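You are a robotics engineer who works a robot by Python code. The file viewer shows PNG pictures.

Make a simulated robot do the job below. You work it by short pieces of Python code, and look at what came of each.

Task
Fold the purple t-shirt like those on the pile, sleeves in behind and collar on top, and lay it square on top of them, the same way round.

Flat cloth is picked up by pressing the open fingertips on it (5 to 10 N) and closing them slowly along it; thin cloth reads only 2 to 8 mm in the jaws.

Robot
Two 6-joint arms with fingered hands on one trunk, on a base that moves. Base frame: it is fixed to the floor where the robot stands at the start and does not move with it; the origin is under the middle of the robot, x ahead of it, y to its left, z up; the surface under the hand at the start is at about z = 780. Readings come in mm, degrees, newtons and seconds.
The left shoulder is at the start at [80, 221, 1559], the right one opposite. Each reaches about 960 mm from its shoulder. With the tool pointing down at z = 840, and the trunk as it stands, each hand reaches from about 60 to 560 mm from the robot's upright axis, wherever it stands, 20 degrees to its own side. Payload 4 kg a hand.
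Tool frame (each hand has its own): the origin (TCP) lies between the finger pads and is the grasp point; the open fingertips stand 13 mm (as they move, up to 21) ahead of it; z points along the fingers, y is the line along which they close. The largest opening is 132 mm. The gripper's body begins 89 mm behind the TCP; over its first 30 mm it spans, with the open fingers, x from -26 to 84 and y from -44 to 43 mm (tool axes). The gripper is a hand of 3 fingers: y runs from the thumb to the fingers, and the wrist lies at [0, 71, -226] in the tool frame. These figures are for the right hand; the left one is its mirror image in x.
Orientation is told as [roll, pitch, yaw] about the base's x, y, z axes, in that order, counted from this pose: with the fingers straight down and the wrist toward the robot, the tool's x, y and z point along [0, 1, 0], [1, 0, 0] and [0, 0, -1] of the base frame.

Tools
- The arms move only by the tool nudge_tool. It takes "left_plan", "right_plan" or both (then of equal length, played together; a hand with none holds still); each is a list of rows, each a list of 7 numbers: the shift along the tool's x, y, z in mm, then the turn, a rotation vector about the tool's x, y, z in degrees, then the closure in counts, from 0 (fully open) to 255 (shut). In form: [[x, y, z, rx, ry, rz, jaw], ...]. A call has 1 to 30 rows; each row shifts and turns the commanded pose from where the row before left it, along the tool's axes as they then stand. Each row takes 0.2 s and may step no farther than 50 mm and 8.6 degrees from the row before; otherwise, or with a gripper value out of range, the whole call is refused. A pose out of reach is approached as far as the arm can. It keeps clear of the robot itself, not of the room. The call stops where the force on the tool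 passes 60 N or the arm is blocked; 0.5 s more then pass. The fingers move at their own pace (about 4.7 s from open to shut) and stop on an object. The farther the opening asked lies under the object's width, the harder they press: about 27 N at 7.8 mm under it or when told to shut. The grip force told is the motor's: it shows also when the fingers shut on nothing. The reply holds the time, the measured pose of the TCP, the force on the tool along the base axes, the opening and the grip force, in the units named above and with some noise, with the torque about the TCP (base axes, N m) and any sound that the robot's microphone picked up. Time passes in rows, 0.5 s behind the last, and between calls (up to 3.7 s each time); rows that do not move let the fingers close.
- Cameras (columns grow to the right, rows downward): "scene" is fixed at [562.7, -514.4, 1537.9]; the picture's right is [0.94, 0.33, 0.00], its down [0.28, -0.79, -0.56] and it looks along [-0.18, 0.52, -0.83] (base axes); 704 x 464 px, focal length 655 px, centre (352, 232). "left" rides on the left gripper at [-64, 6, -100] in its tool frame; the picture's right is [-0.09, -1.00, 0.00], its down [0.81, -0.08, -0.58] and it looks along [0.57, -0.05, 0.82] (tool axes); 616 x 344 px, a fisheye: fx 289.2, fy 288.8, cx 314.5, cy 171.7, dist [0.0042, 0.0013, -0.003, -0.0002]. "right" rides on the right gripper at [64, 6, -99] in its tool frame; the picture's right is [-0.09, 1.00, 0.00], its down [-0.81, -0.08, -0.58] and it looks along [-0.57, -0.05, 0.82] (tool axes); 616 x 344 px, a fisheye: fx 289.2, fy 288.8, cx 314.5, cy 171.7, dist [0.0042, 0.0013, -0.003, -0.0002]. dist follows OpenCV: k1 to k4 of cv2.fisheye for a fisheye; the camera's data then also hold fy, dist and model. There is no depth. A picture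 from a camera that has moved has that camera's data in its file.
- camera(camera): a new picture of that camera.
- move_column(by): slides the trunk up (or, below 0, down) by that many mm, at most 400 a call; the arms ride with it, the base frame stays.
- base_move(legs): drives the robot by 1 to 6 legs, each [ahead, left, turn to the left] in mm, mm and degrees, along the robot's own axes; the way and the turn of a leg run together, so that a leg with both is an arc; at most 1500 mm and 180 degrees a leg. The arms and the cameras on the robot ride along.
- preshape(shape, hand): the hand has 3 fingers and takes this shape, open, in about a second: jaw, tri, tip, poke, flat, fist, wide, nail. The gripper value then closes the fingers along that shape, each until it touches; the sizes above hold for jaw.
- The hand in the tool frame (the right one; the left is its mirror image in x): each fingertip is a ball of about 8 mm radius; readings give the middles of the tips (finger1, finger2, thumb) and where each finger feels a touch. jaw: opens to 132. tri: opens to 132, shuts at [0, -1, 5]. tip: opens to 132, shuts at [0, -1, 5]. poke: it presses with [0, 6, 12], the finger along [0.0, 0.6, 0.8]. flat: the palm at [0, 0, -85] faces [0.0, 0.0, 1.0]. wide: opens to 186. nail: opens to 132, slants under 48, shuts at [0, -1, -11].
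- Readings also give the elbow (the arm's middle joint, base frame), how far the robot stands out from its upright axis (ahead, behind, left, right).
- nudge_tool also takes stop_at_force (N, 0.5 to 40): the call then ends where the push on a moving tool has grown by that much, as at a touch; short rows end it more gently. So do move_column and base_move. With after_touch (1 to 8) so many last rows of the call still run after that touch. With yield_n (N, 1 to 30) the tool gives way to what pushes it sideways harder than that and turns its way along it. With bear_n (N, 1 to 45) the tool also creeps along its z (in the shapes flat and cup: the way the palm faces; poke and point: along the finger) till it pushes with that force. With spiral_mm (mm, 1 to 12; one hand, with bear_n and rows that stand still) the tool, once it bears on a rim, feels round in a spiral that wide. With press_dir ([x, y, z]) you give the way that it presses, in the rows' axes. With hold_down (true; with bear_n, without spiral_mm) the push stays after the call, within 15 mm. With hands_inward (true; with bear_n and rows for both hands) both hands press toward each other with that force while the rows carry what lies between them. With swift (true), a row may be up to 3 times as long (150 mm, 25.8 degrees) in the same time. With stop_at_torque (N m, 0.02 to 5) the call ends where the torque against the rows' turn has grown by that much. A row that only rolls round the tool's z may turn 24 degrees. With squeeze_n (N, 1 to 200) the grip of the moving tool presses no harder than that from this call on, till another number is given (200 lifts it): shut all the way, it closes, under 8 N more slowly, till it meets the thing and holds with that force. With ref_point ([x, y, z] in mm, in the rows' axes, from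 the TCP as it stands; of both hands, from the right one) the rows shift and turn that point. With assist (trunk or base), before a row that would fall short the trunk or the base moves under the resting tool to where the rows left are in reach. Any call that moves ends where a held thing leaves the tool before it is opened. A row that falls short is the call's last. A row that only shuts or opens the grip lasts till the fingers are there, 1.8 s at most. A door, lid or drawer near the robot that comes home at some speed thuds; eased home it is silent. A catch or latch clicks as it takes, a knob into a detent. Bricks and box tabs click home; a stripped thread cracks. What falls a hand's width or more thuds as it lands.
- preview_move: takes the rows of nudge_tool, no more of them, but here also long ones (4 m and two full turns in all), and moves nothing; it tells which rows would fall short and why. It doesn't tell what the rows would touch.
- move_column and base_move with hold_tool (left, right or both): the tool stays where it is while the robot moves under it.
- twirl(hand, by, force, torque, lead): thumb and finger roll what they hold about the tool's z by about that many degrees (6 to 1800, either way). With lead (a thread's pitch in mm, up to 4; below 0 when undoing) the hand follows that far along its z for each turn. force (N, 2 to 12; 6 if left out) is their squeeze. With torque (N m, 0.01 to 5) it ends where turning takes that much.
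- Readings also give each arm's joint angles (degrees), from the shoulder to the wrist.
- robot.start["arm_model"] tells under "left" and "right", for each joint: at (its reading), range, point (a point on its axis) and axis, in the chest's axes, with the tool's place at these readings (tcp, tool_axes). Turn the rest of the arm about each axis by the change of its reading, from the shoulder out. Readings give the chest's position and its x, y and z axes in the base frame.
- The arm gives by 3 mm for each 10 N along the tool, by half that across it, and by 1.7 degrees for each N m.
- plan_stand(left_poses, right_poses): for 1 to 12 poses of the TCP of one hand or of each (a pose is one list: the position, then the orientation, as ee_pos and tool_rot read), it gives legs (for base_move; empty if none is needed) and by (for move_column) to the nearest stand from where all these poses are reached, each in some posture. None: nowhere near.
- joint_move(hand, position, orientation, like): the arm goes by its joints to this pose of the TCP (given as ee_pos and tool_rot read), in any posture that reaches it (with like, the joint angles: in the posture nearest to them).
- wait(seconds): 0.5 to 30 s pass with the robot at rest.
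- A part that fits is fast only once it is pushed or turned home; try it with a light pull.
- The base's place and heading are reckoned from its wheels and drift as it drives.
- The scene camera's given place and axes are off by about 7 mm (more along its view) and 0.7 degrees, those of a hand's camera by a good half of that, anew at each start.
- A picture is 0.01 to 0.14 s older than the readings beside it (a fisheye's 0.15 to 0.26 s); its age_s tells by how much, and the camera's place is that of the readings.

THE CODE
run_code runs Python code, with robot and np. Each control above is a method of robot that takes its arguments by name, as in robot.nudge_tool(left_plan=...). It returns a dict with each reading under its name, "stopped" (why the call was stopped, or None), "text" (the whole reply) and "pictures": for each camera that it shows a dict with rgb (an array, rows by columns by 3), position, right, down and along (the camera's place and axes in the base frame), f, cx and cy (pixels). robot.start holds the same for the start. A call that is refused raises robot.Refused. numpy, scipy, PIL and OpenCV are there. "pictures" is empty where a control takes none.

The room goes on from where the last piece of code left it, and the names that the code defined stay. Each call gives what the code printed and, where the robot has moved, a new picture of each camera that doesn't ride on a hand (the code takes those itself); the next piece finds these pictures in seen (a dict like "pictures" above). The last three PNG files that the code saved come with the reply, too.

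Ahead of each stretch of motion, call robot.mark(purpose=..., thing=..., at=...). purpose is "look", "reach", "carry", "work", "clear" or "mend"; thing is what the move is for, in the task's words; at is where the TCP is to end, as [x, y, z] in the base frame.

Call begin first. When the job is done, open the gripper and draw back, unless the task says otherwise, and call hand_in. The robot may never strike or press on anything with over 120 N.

Request:
begin()

```text
The code runs in /workdir/runs/start0.
time: 0.0
left_ee_pos: [599.9, 220.9, 941.5]
left_tool_rot: [0.0, 0.1, 0.0]
left_force: [0.0, 0.0, 0.0]
left_wrist_torque: [0.0, 0.0, 0.0]
left_gripper_width: 131.9
left_grasp_force: 0.1
left_shape: jaw
left_fingertips: [[-12.0, 74.3, 5.4], [12.4, 74.1, 5.8], [0.2, -75.1, 4.3]]
left_joint angles: [0.0, 38.8, 0.0, 37.1, 0.0, -115.7, 0.0]
left_elbow: [344.0, 221.0, 1290.0]
right_ee_pos: [600.1, -221.0, 942.4]
right_tool_rot: [0.0, 0.1, 0.0]
right_force: [0.0, 0.0, 0.0]
right_wrist_torque: [0.0, 0.0, 0.0]
right_gripper_width: 131.9
right_grasp_force: 0.0
right_shape: jaw
right_fingertips: [[12.3, 74.1, 5.1], [-11.8, 74.2, 5.5], [0.1, -75.1, 3.9]]
right_joint angles: [0.0, 38.8, 0.0, 37.2, 0.0, -115.9, 0.0]
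right_elbow: [344.0, -221.0, 1290.0]
trunk travel left (down, up): [-811.0, 29.0]
robot x, y, heading: [-0.2, 1.6, 0.0]
stands out: [730.0, 290.0, 290.0, 290.0]
chest position: [5.6, -0.0, 1558.4]
chest axes: [[1.0, 0.0, -0.0036], [0.0, 1.0, 0.0], [0.0036, 0.0, 1.0]]
at 0 s; pictures: scene
```

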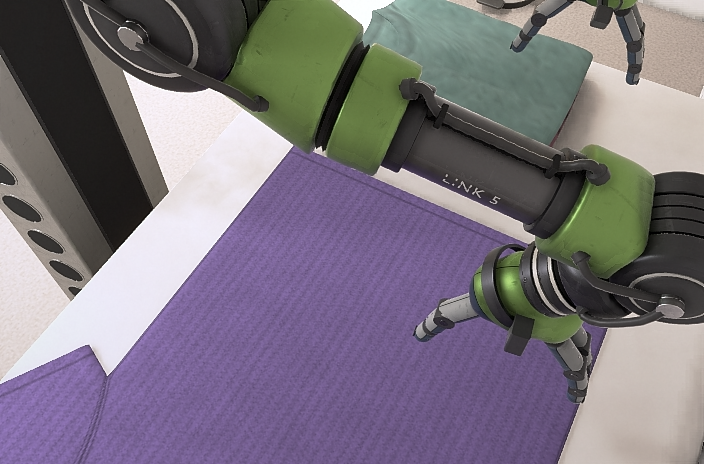

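```python
from PIL import Image
import json
print(robot.start.keys())
print(json.dumps(robot.start['arm_model'],default=str))
def save(p,name,s=1):
    im=Image.fromarray(p['rgb'])
    if s!=1: im=im.resize((int(im.width*s),int(im.height*s)),Image.LANCZOS)
    im.save(name)
P={}
for c in ['left','right','scene']:
    r=robot.camera(camera=c)
    p=r['pictures'][c];P[c]=p
    print(c,{k:v for k,v in p.items() if k!='rgb'})
    save(p,c+'.png',2)
```

```text
dict_keys(['stopped', 'text', 'time', 'left_ee_pos', 'left_tool_rot', 'left_force', 'left_wrist_torque', 'left_gripper_width', 'left_grasp_force', 'left_shape', 'left_fingertips', 'left_joint angles', 'left_elbow', 'right_ee_pos', 'right_tool_rot', 'right_force', 'right_wrist_torque', 'right_gripper_width', 'right_grasp_force', 'right_shape', 'right_fingertips', 'right_joint angles', 'right_elbow', 'trunk travel left (down, up)', 'robot x, y, heading', 'stands out', 'chest position', 'chest axes', 'pictures', 'arm_model'])
{"left": {"at": [0.01, 38.77, 0.0, 37.08, -0.01, -115.72, -0.01], "range": [[-107.0, 107.0], [-66.0, 124.0], [0.0, 0.0], [2.0, 147.0], [-164.0, 164.0], [-115.0, 115.0], [-172.0, 172.0]], "point": [[74.1, 220.9, 104.0], [74.4, 220.9, 0.4], [145.2, 220.9, -87.1], [339.8, 220.9, -267.3], [436.8, 220.9, -330.5], [662.6, 221.0, -386.6], [617.9, 221.0, -440.4]], "axis": [[-0.0036, 0.0, 1.0], [0.0002, -1.0, 0.0], [0.0, 0.0, 0.0], [0.0002, -1.0, 0.0], [-0.9705, -0.0002, 0.2411], [0.0002, -1.0, -0.0001], [0.6384, 0.0001, 0.7697]], "slides": [false, false, false, false, false, false, false], "tcp": [593.1, 221.0, -612.6], "tool_axes": [[0.0, 1.0, -0.0001], [1.0, 0.0, 0.0057], [0.0057, -0.0001, -1.0]]}, "right": {"at": [0.01, 38.78, 0.0, 37.21, -0.02, -115.89, -0.01], "range": [[-107.0, 107.0], [-66.0, 124.0],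 [0.0, 0.0], [2.0, 147.0], [-164.0, 164.0], [-115.0, 115.0], [-172.0, 172.0]], "point": [[74.1, -220.8, 104.0], [74.4, -220.8, 0.4], [145.2, -220.8, -87.0], [339.8, -220.8, -267.2], [437.1, -220.8, -330.2], [662.9, -220.9, -385.7], [618.2, -220.9, -439.5]], "axis": [[0.0036, 0.0, -1.0], [-0.0001, -1.0, 0.0], [0.0, 0.0, 0.0], [-0.0001, -1.0, 0.0], [0.9711, -0.0001, -0.2386], [-0.0001, -1.0, 0.0003], [-0.6387, -0.0002, -0.7695]], "slides": [false, false, false, false, false, false, false], "tcp": [593.4, -220.9, -611.7], "tool_axes": [[-0.0001, 1.0, -0.0002], [1.0, 0.0001, 0.0053], [0.0053, -0.0002, -1.0]]}}
left {'position': array([ 606.1,  157.5, 1040.6]), 'right': array([-0.9957, -0.0922,  0.0012]), 'down': array([-0.0748,  0.8143,  0.5756]), 'along': array([-0.0541,  0.5731, -0.8177]), 'f': 289.2, 'cx': 314.5, 'cy': 171.7, 'fy': 288.8, 'dist': array([ 0.0042,  0.0013, -0.003 , -0.0002]), 'model': 'fisheye', 'age_s': 0.191}
right {'position': array([ 606. , -156.2, 1041.2]), 'right': array([ 0.9956, -0.0932, -0.0015]), 'down': array([-0.0754, -0.8147,  0.5749]), 'along': array([-0.0549, -0.5722, -0.8183]), 'f': 289.2, 'cx': 314.5, 'cy': 171.7, 'fy': 288.8, 'dist': array([ 0.0042,  0.0013, -0.003 , -0.0002]), 'model': 'fisheye', 'age_s': 0.24}
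scene {'position': array([ 562.7, -514.4, 1537.9]), 'right': array([0.9437, 0.3307, 0.    ]), 'down': array([ 0.2751, -0.785 , -0.5551]), 'along': array([-0.1836,  0.5239, -0.8318]), 'f': 654.6, 'cx': 352.0, 'cy': 232.0, 'age_s': 0.109}
at 0 s; pictures: left.png, right.png, scene.png
```

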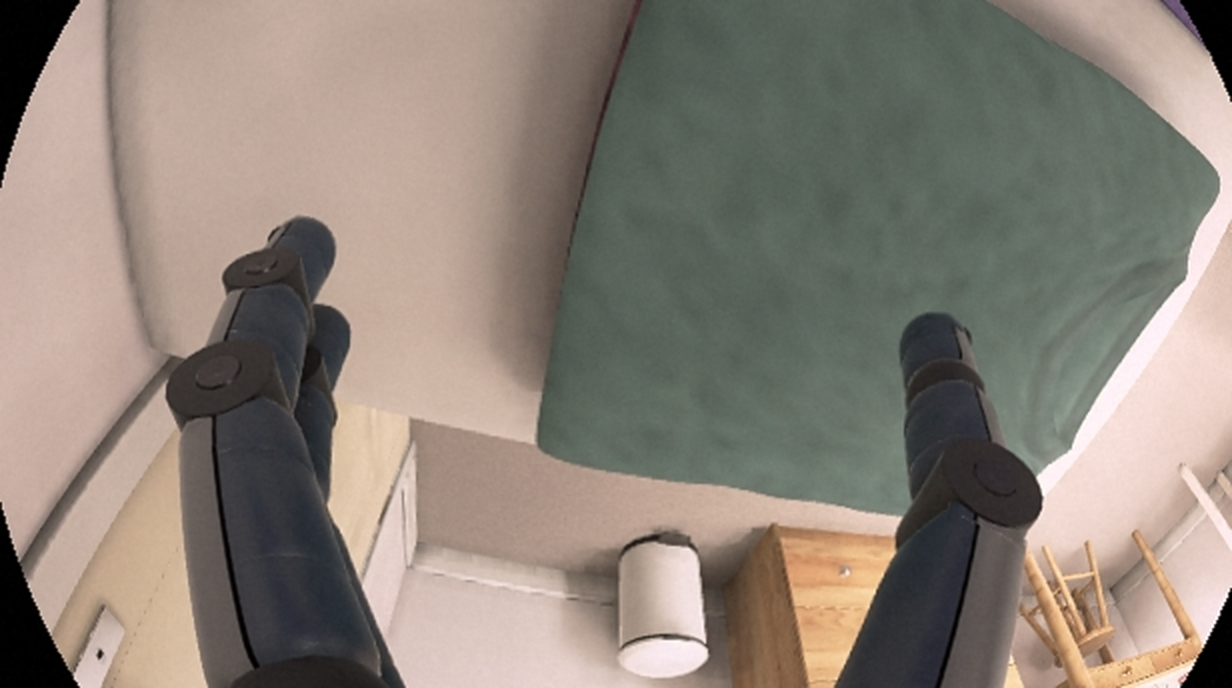

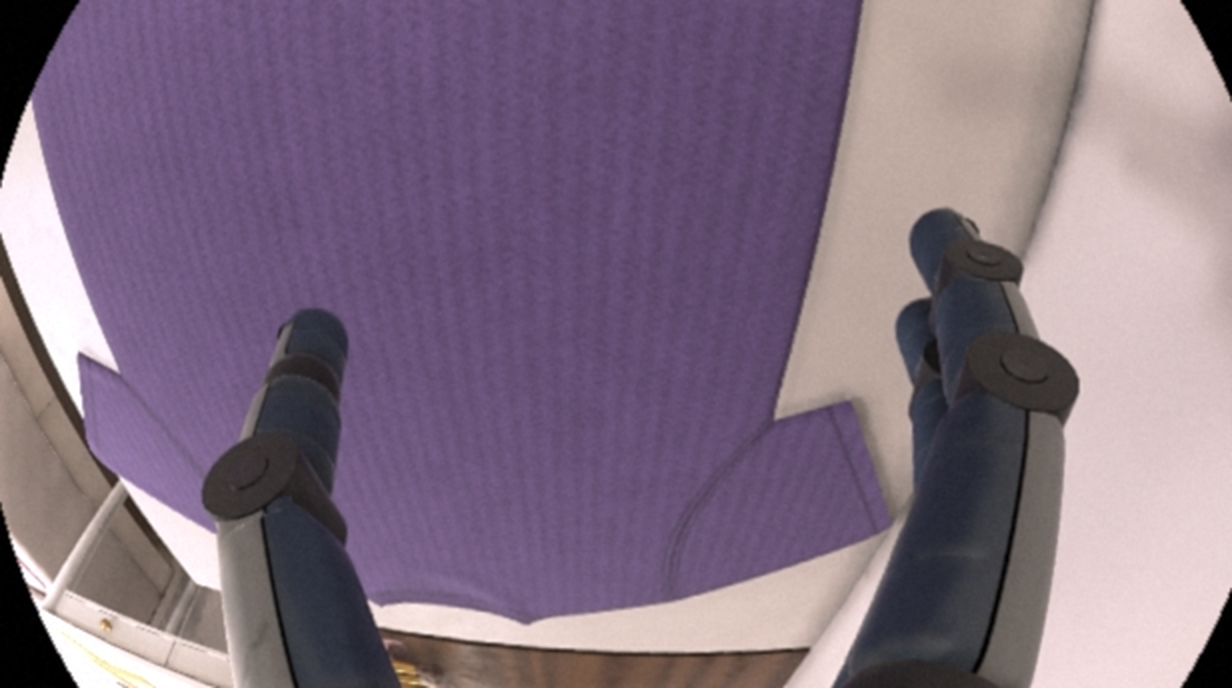

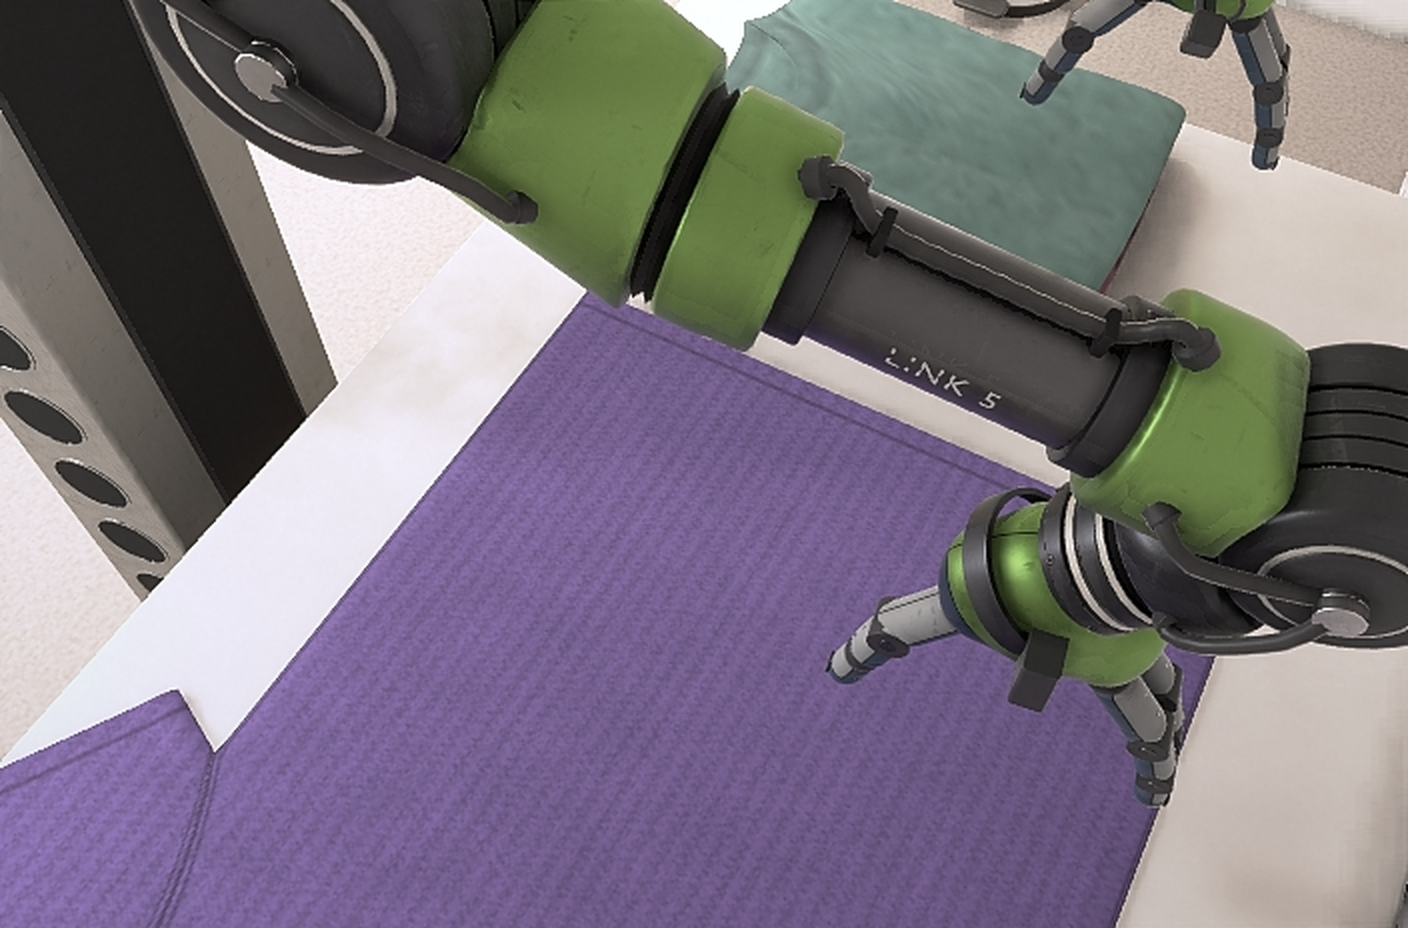

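```python
import cv2
from PIL import ImageDraw
def proj(p,X):
    X=np.asarray(X,float)
    d=X-np.asarray(p['position'])
    x=d@np.asarray(p['right']);y=d@np.asarray(p['down']);z=d@np.asarray(p['along'])
    if p.get('model')=='fisheye':
        r=np.hypot(x,y);th=np.arctan2(r,z);k=p['dist']
        td=th*(1+k[0]*th**2+k[1]*th**4+k[2]*th**6+k[3]*th**8)
        s=td/np.maximum(r,1e-9)
        u=p['cx']+p['f']*x*s;v=p['cy']+p['fy']*y*s
        ok=th<1.25
    else:
        u=p['cx']+p['f']*x/z;v=p['cy']+p['f']*y/z;ok=z>0
    return np.where(ok,u,-1e4),np.where(ok,v,-1e4)
def ray(p,u,v):
    if p.get('model')=='fisheye':
        a=(u-p['cx'])/p['f'];b=(v-p['cy'])/p['fy'];td=np.hypot(a,b);k=p['dist'];th=td
        for i in range(20): th=td/(1+k[0]*th**2+k[1]*th**4+k[2]*th**6+k[3]*th**8)
        s=np.sin(th)/max(td,1e-9);x,y,z=a*s,b*s,np.cos(th)
    else:
        x,y,z=(u-p['cx'])/p['f'],(v-p['cy'])/p['f'],1
    d=x*np.asarray(p['right'])+y*np.asarray(p['down'])+z*np.asarray(p['along'])
    return d/np.linalg.norm(d)
def hit(p,u,v,z=780):
    d=ray(p,u,v);o=np.asarray(p['position'])
    return o+d*(z-o[2])/d[2]
def ortho(p,z=780,xr=(0,950),yr=(-900,600),s=1.0,name=None,grid=True,step=100):
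    # picture: up = +x, left = +y
    W=int((yr[1]-yr[0])*s);H=int((xr[1]-xr[0])*s)
    jj,ii=np.meshgrid(np.arange(W),np.arange(H))
    X=np.stack([xr[1]-ii/s,yr[1]-jj/s,np.full(ii.shape,z,float)],-1)
    u,v=proj(p,X)
    im=cv2.remap(p['rgb'],u.astype(np.float32),v.astype(np.float32),cv2.INTER_CUBIC)
    I=Image.fromarray(im)
    if grid:
        D=ImageDraw.Draw(I,'RGBA')
        for x in range(int(np.ceil(xr[0]/step))*step,int(xr[1])+1,step):
            D.line([(0,(xr[1]-x)*s),(W,(xr[1]-x)*s)],fill=(255,255,0,90));D.text((2,(xr[1]-x)*s),str(x),fill=(255,0,0,255))
        for y in range(int(np.ceil(yr[0]/step))*step,int(yr[1])+1,step):
            D.line([((yr[1]-y)*s,0),((yr[1]-y)*s,H)],fill=(255,255,0,90));D.text(((yr[1]-y)*s+2,2),str(y),fill=(255,0,0,255))
    if name:I.save(name)
    return I
for c in P: ortho(P[c],name='o_'+c+'.png')
```

```text
at 0 s; pictures: o_left.png, o_right.png, o_scene.png
```

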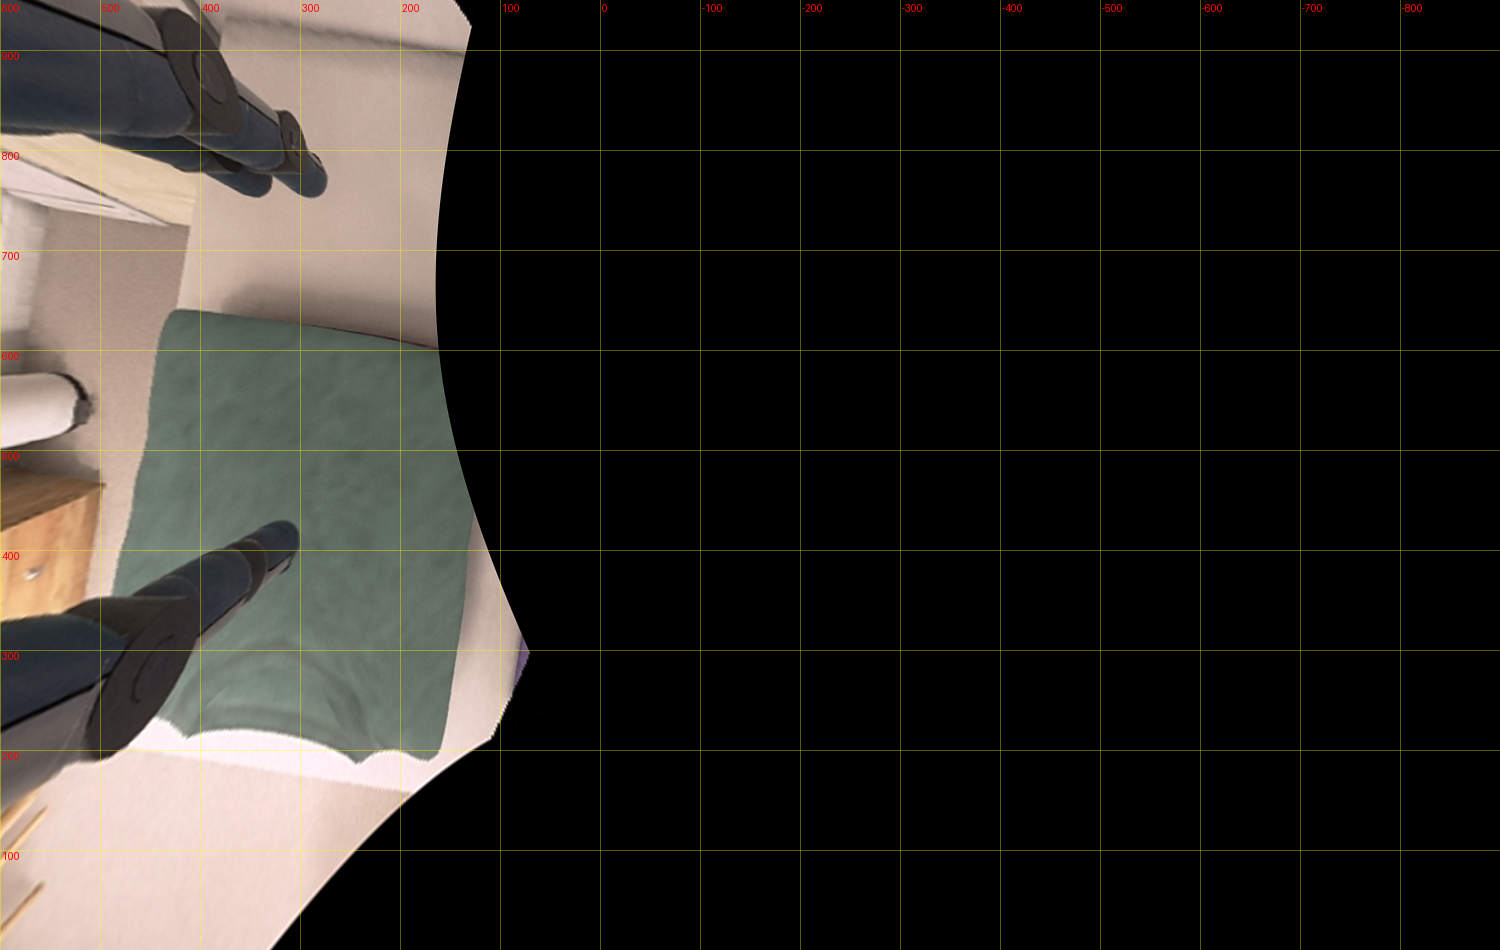

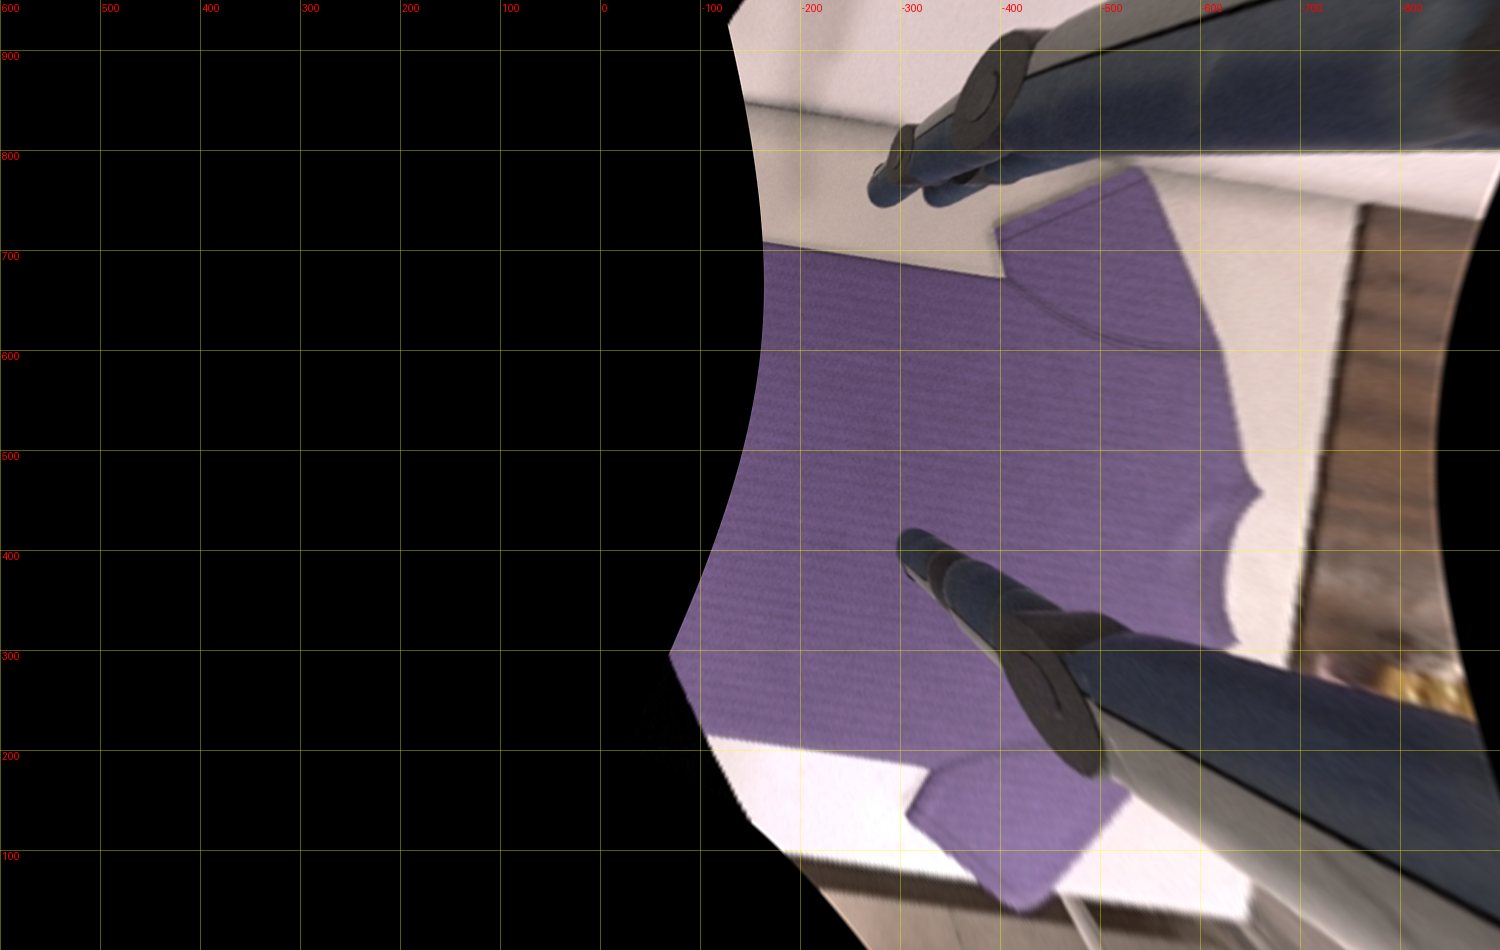

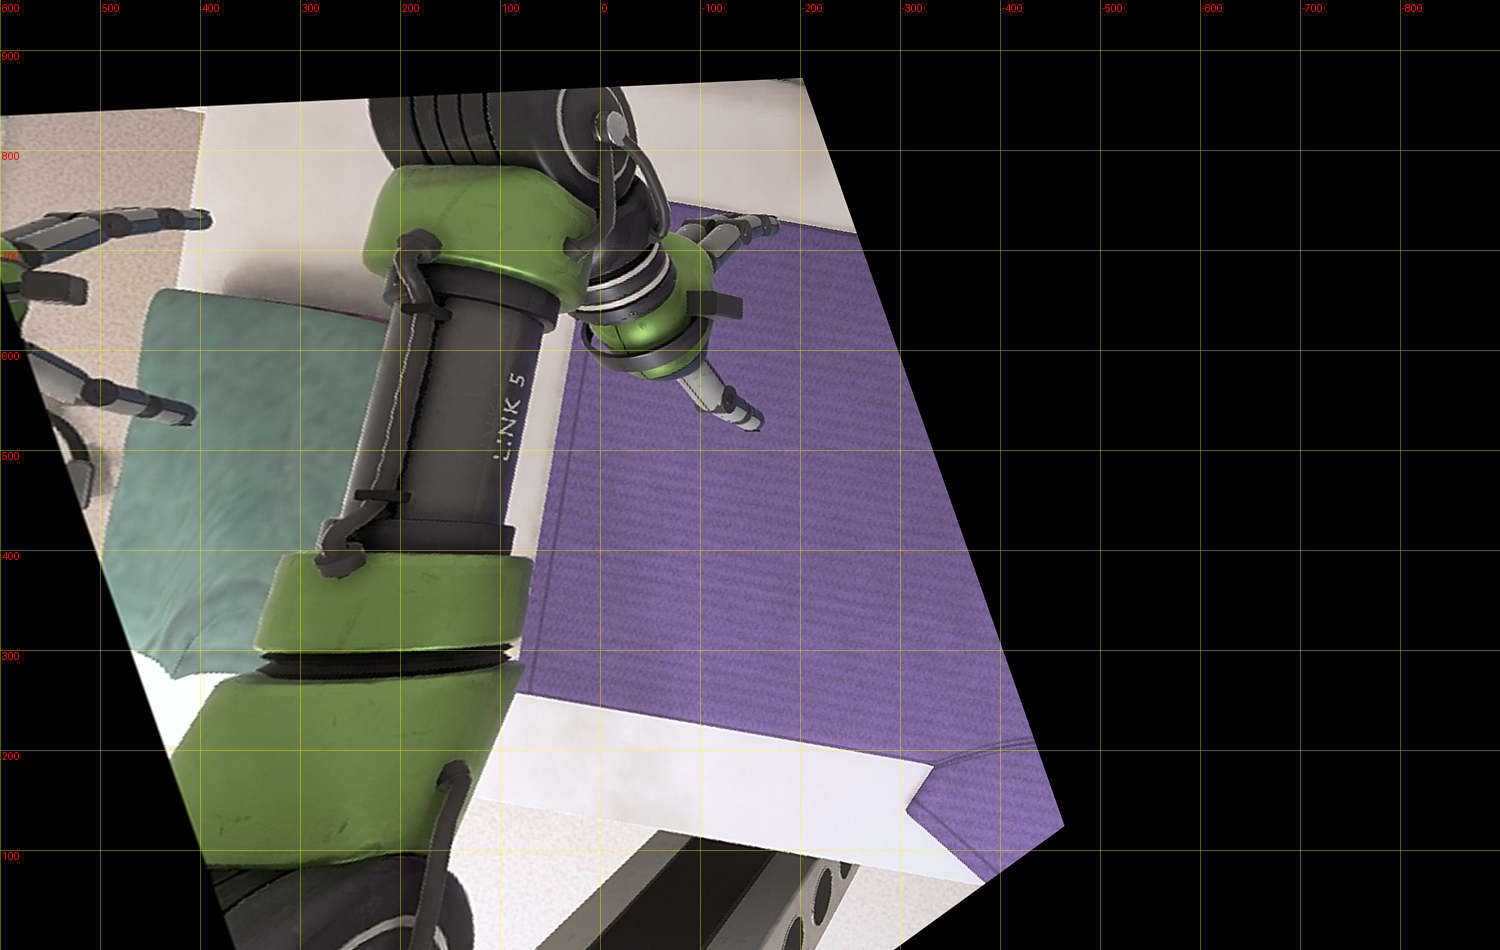

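```python
def tri(obs):
    A=np.zeros((3,3));b=np.zeros(3)
    for p,u,v in obs:
        d=ray(p,u,v);M=np.eye(3)-np.outer(d,d);A+=M;b+=M@p['position']
    X=np.linalg.solve(A,b)
    res=[np.linalg.norm(np.cross(X-p['position'],ray(p,u,v))) for p,u,v in obs]
    return X.round(1),np.round(res,1)
print(tri([(P['left'],541/2,447/2),(P['scene'],1182/2,108/2)]))
print(tri([(P['left'],1072/2,447/2),(P['scene'],745/2,20/2)]))
print('armpit',tri([(P['right'],118/2,372/2),(P['scene'],215/2,752/2)]))
print('sleeve',tri([(P['right'],79/2,352/2),(P['scene'],177/2,689/2)]))
def crop(p,box,s,name,gain=False):
    im=Image.fromarray(p['rgb']).crop(box);im=im.resize((im.width*s,im.height*s),Image.BICUBIC)
    if gain:
        a=np.asarray(im).astype(float);g=a.mean(2);lo,hi=gain
        im=Image.fromarray(np.clip((a-lo)/(hi-lo)*255,0,255).astype(np.uint8))
    im.save(name)
crop(P['right'],(150,250,380,330),6,'a.png',(60,160))
crop(P['scene'],(340,0,620,170),5,'b.png')
ortho(P['left'],z=830,xr=(200,700),yr=(50,500),s=2,name='c.png',step=50)
```

```text
(array([641.5, 371.6, 834.1]), array([10.2, 10.2]))
(array([292.6, 359.6, 834.5]), array([0.7, 0.7]))
armpit (array([ 182.1, -330.9,  779.1]), array([3., 3.]))
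sleeve (array([ 141.2, -305. ,  781.9]), array([0.9, 0.9]))
at 0 s; pictures: a.png, b.png, c.png
```

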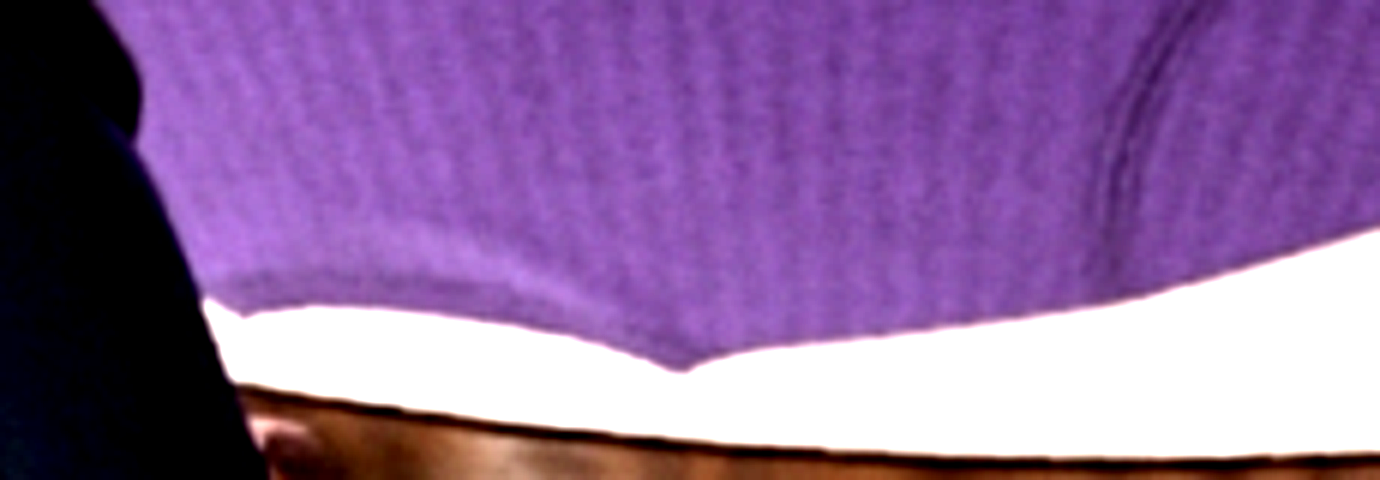

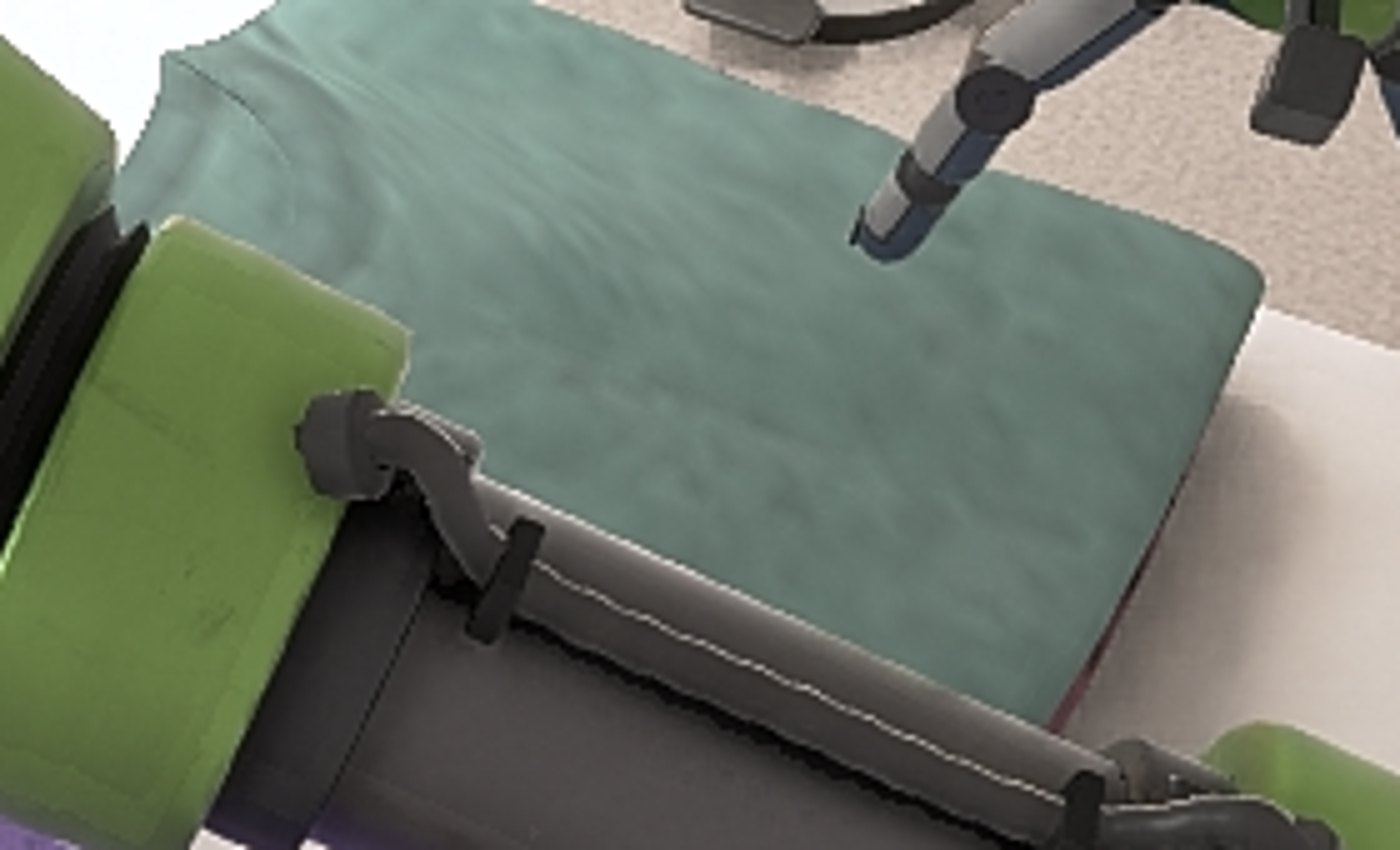

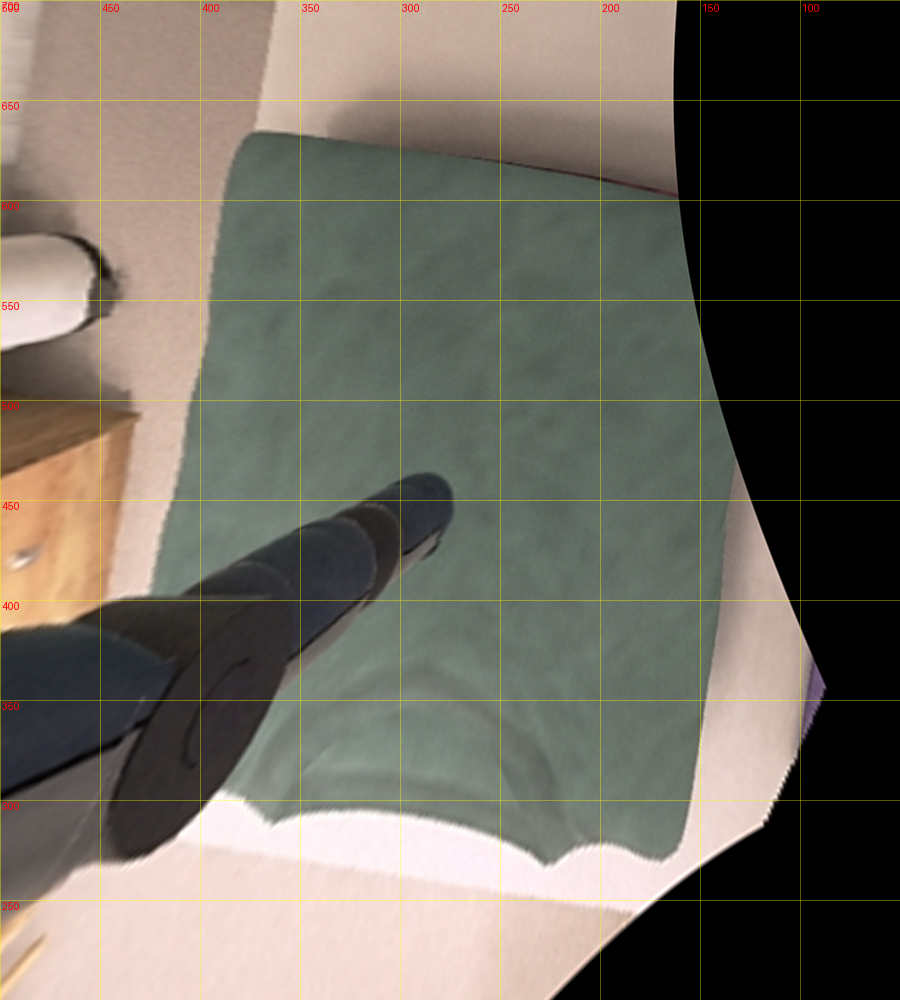

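```python
from scipy.spatial.transform import Rotation as Rot
R0=np.array([[0,1,0],[1,0,0],[0,0,-1.]]).T
def Rof(rpy): return Rot.from_euler('xyz',rpy,degrees=True).as_matrix()@R0
def rpyof(R): return Rot.from_matrix(R@R0.T).as_euler('xyz',degrees=True)
def tips(r,h):
    R=Rof(r[h+'_tool_rot']);return np.array(r[h+'_ee_pos'])+np.array(r[h+'_fingertips'])@R.T
st=robot.start
def overlay(p,pts,name,s=2,box=None,rad=8):
    im=Image.fromarray(p['rgb']);im=im.resize((im.width*s,im.height*s),Image.BICUBIC);D=ImageDraw.Draw(im)
    for X in pts:
        u,v=proj(p,np.array(X));r=rad*p['f']/np.linalg.norm(X-p['position'])*s
        u=(u+.5)*s;v=(v+.5)*s
        D.ellipse([u-r,v-r,u+r,v+r],outline=(255,0,0))
    if box: im=im.crop([b*s for b in box])
    im.save(name)
T=np.vstack([tips(st,'left'),tips(st,'right')]);print(T)
overlay(P['scene'],T,'a.png',4,(380,0,704,440))
overlay(P['right'],T,'b.png',2)
overlay(P['left'],T,'c.png',2)
```

```text
[[ 674.19046206  208.9         935.97033033]
 [ 673.98976423  233.3         935.57068   ]
 [ 524.79260947  221.1         937.33108071]
 [ 674.19098596 -208.7         937.17067894]
 [ 674.29028768 -232.8         936.77050501]
 [ 524.9933076  -220.9         938.6310801 ]]
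at 0 s; pictures: a.png, b.png, c.png
```

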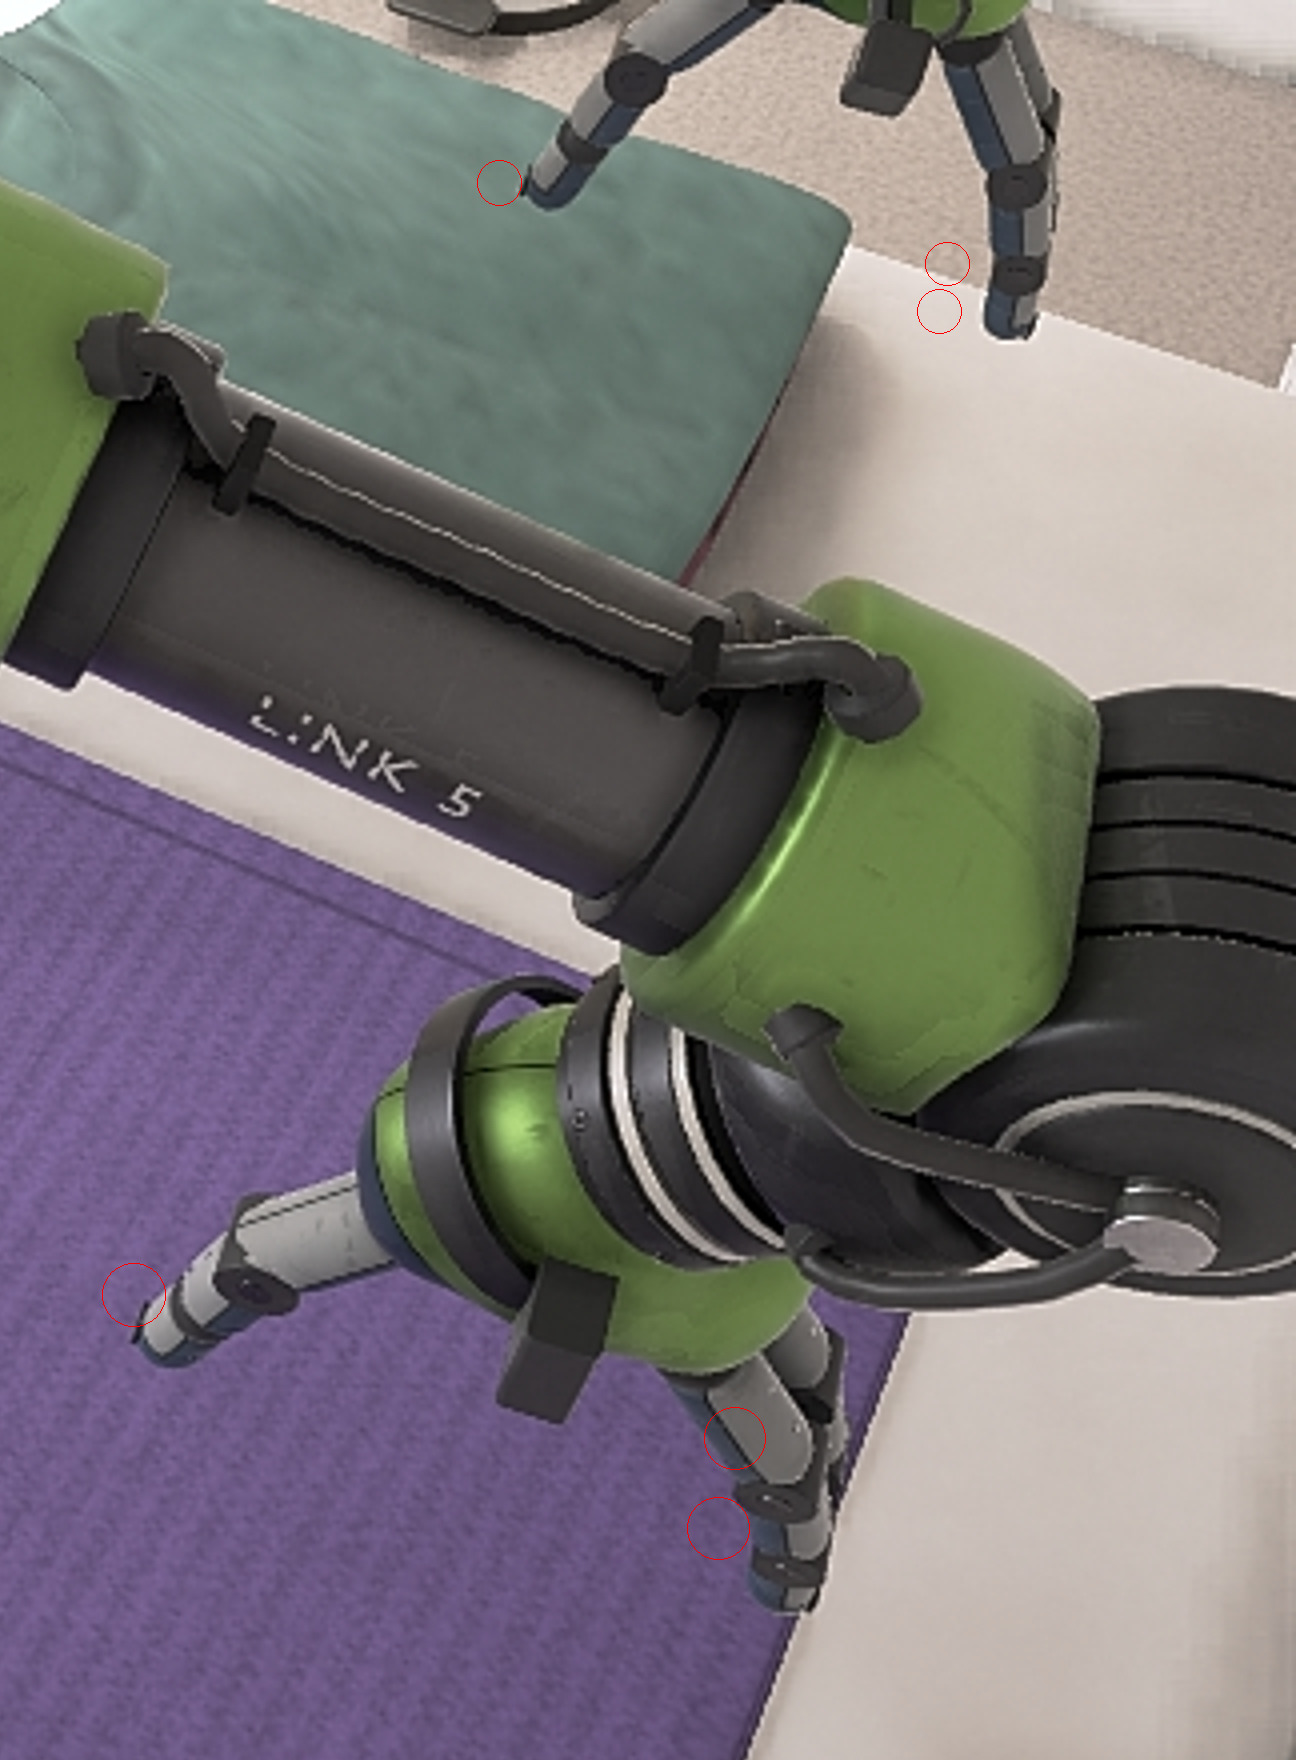

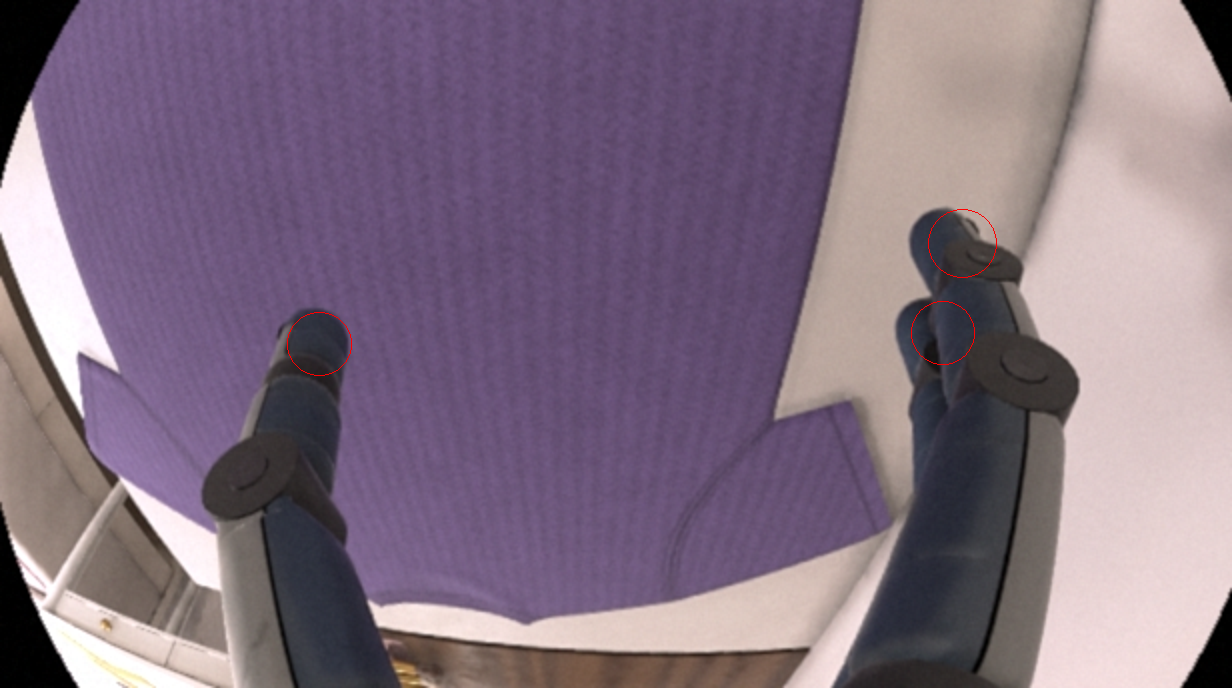

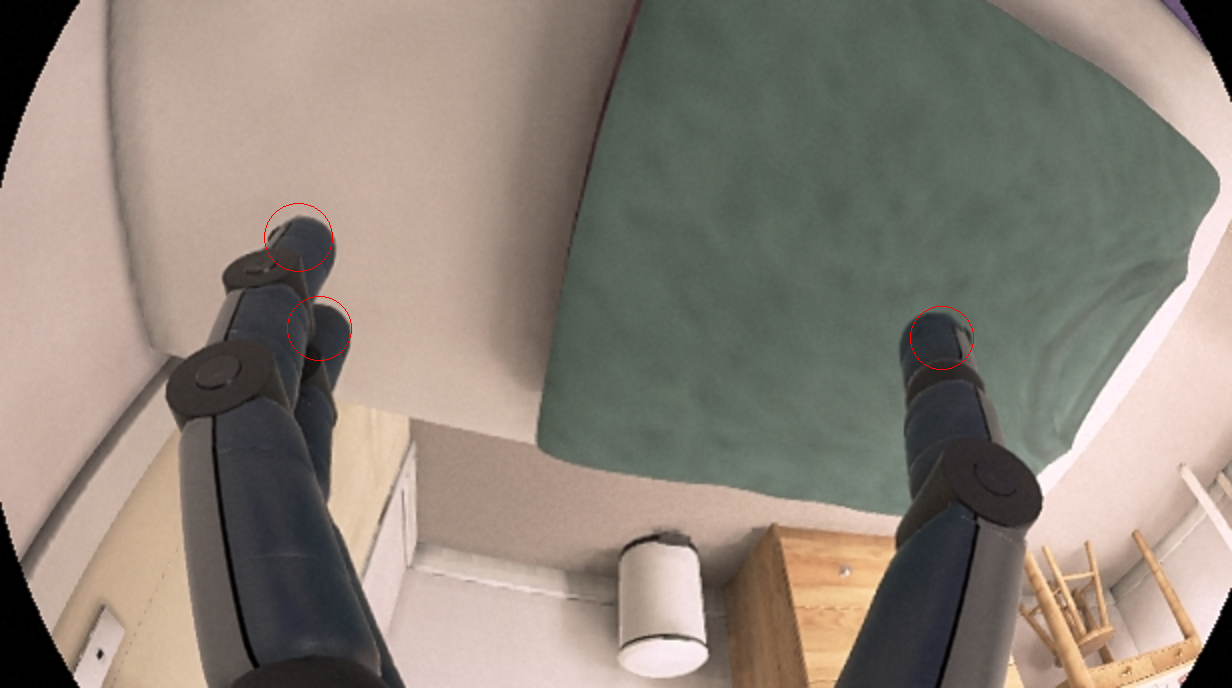

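```python
from scipy.optimize import least_squares
def adj(p,x,frame=None):
    # x: 3 shift, 3 rot in camera axes, optional focal scale
    C=np.array([p['right'],p['down'],p['along']]).T
    q=dict(p);q['position']=np.array(p['position'])+C@x[:3]
    C2=C@Rot.from_rotvec(np.radians(x[3:6])).as_matrix()
    q['right'],q['down'],q['along']=C2.T
    if len(x)>6: q['f']=p['f']*(1+x[6])
    return q
h=lambda a,b:(a/2-.25,b/2-.25)
known=[('scene',T[2],(517.5,45.5)),('scene',T[0],(632,78)),('scene',T[5],(422,333.3)),('scene',T[4],(575.3,394.5)),
 ('right',T[5],h(317,340)),('right',T[3],h(943,243)),('right',T[4],h(926,330)),
 ('left',T[2],h(934,344)),('left',T[0],h(302,249)),('left',T[1],h(320,336))]
shared=[(('right',h(118,372)),('scene',h(215,752)),782),(('right',h(79,352)),('scene',h(177,689)),782),
 (('left',h(1072,447)),('scene',h(745,20)),None),(('left',h(541,447)),('scene',h(1182,108)),None)]
# lines on the table: points from cam A must lie on line from cam B
lines=[(('right',[h(861,5),h(776,415)]),('scene',[h(1216,657),h(1116,926)]),782),
       (('right',[h(34,102),h(118,372)]),('scene',[h(585,292),h(215,752)]),782),
       (('left',[h(411,419),h(536,443)]),('scene',[h(1186,124),h(1400,194)]),780)]
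def cams(x): return {'scene':adj(P['scene'],x[:7]),'right':adj(P['right'],x[7:13]),'left':adj(P['left'],x[13:19])}
def res(x):
    C=cams(x);r=[]
    for c,X,uv in known:
        u,v=proj(C[c],X);r+=[(u-uv[0])/1.2,(v-uv[1])/1.2]
    for (a,ua),(b,ub),z in shared:
        if z: r+=list((hit(C[a],*ua,z)-hit(C[b],*ub,z))[:2]/4)
        else:
            da,db=ray(C[a],*ua),ray(C[b],*ub);n=np.cross(da,db);n/=np.linalg.norm(n)
            r.append((C[a]['position']-C[b]['position'])@n/3)
    for (a,pa),(b,pb),z in lines:
        B=[hit(C[b],*q,z) for q in pb];d=B[1]-B[0];d/=np.linalg.norm(d)
        for q in pa: r.append(np.cross(hit(C[a],*q,z)-B[0],d)[2]/2.5)
    r+=list(x[:7]/np.array([6,6,14,.6,.6,.6,.01]))
    r+=list(x[7:13]/np.array([3,3,4,.4,.4,.4]))+list(x[13:19]/np.array([3,3,4,.4,.4,.4]))
    return np.array(r)
sol=least_squares(res,np.zeros(19));print(sol.x.round(3));print(sol.fun.round(1))
CAL={'scene':sol.x[:7],'right':sol.x[7:13],'left':sol.x[13:19]}
C=cams(sol.x)
print(tri([(C['left'],*h(541,447)),(C['scene'],*h(1182,108))]),tri([(C['left'],*h(1072,447)),(C['scene'],*h(745,20))]))
for n,c,uv in [('armpitN','scene',(215,752)),('armpitN','right',(118,372)),('slvN1','scene',(177,689)),('slvN1','right',(79,352)),('slvN2','right',(88,447)),('hemN','scene',(585,292)),('far','scene',(1216,657)),('far','scene',(1116,926)),('far','right',(861,5)),('armpitF','right',(775,419)),('slvF1','right',(851,400)),('slvF2','right',(891,523)),('shF','right',(675,601)),('colF','right',(528,624)),('colN','right',(381,605)),('hem','scene',(752,346)),('hem','scene',(1056,490)),('tedge','scene',(483,226)),('tedge','scene',(5,760))]:
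    print(n,c,hit(C[c],*h(*uv),782).round(0))
```

```text
[-2.661e+00 -2.022e+00  2.116e+01  2.420e-01 -4.450e-01 -4.600e-01
  5.000e-03  2.721e+00  1.295e+00 -3.658e+00  3.420e-01 -7.000e-03
  4.300e-02  3.820e-01 -1.259e+00 -2.540e+00  2.840e-01  1.410e-01
  1.570e-01]
[-0.  -0.2 -0.5  0.8  0.4 -0.9 -0.3  0.3  0.2  0.6  0.2 -0.4 -0.1  0.1
 -0.   0.2 -0.6 -0.4  0.5  0.4 -0.1 -0.1 -0.2 -1.   0.2  0.5  0.7 -0.5
 -0.6  0.2 -0.4 -0.3 -0.4 -0.3  1.5  0.4 -0.7 -0.8  0.5  0.9  0.4 -0.9
  0.9 -0.   0.1  0.1 -0.4 -0.6  0.7  0.4  0.4]
(array([629.5, 361.2, 839.7]), array([0.7, 0.7])) (array([274.2, 367.5, 823.1]), array([0.3, 0.3]))
armpitN scene [ 182. -326.  782.]
armpitN right [ 182. -326.  782.]
slvN1 scene [ 139. -299.  782.]
slvN1 right [ 138. -303.  782.]
slvN2 right [  43. -411.  782.]
hemN scene [248.  80. 782.]
far scene [730. -62. 782.]
far scene [ 700. -245.  782.]
far right [ 712. -163.  782.]
armpitF right [ 677. -402.  782.]
slvF1 right [ 726. -393.  782.]
slvF2 right [ 785. -532.  782.]
shF right [ 605. -618.  782.]
colF right [ 463. -655.  782.]
colN right [ 315. -630.  782.]
hem scene [382.  74. 782.]
hem scene [613.  26. 782.]
tedge scene [148. 116. 782.]
tedge scene [  68. -372.  782.]
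at 0 s; pictures: none, as the robot has not moved
```

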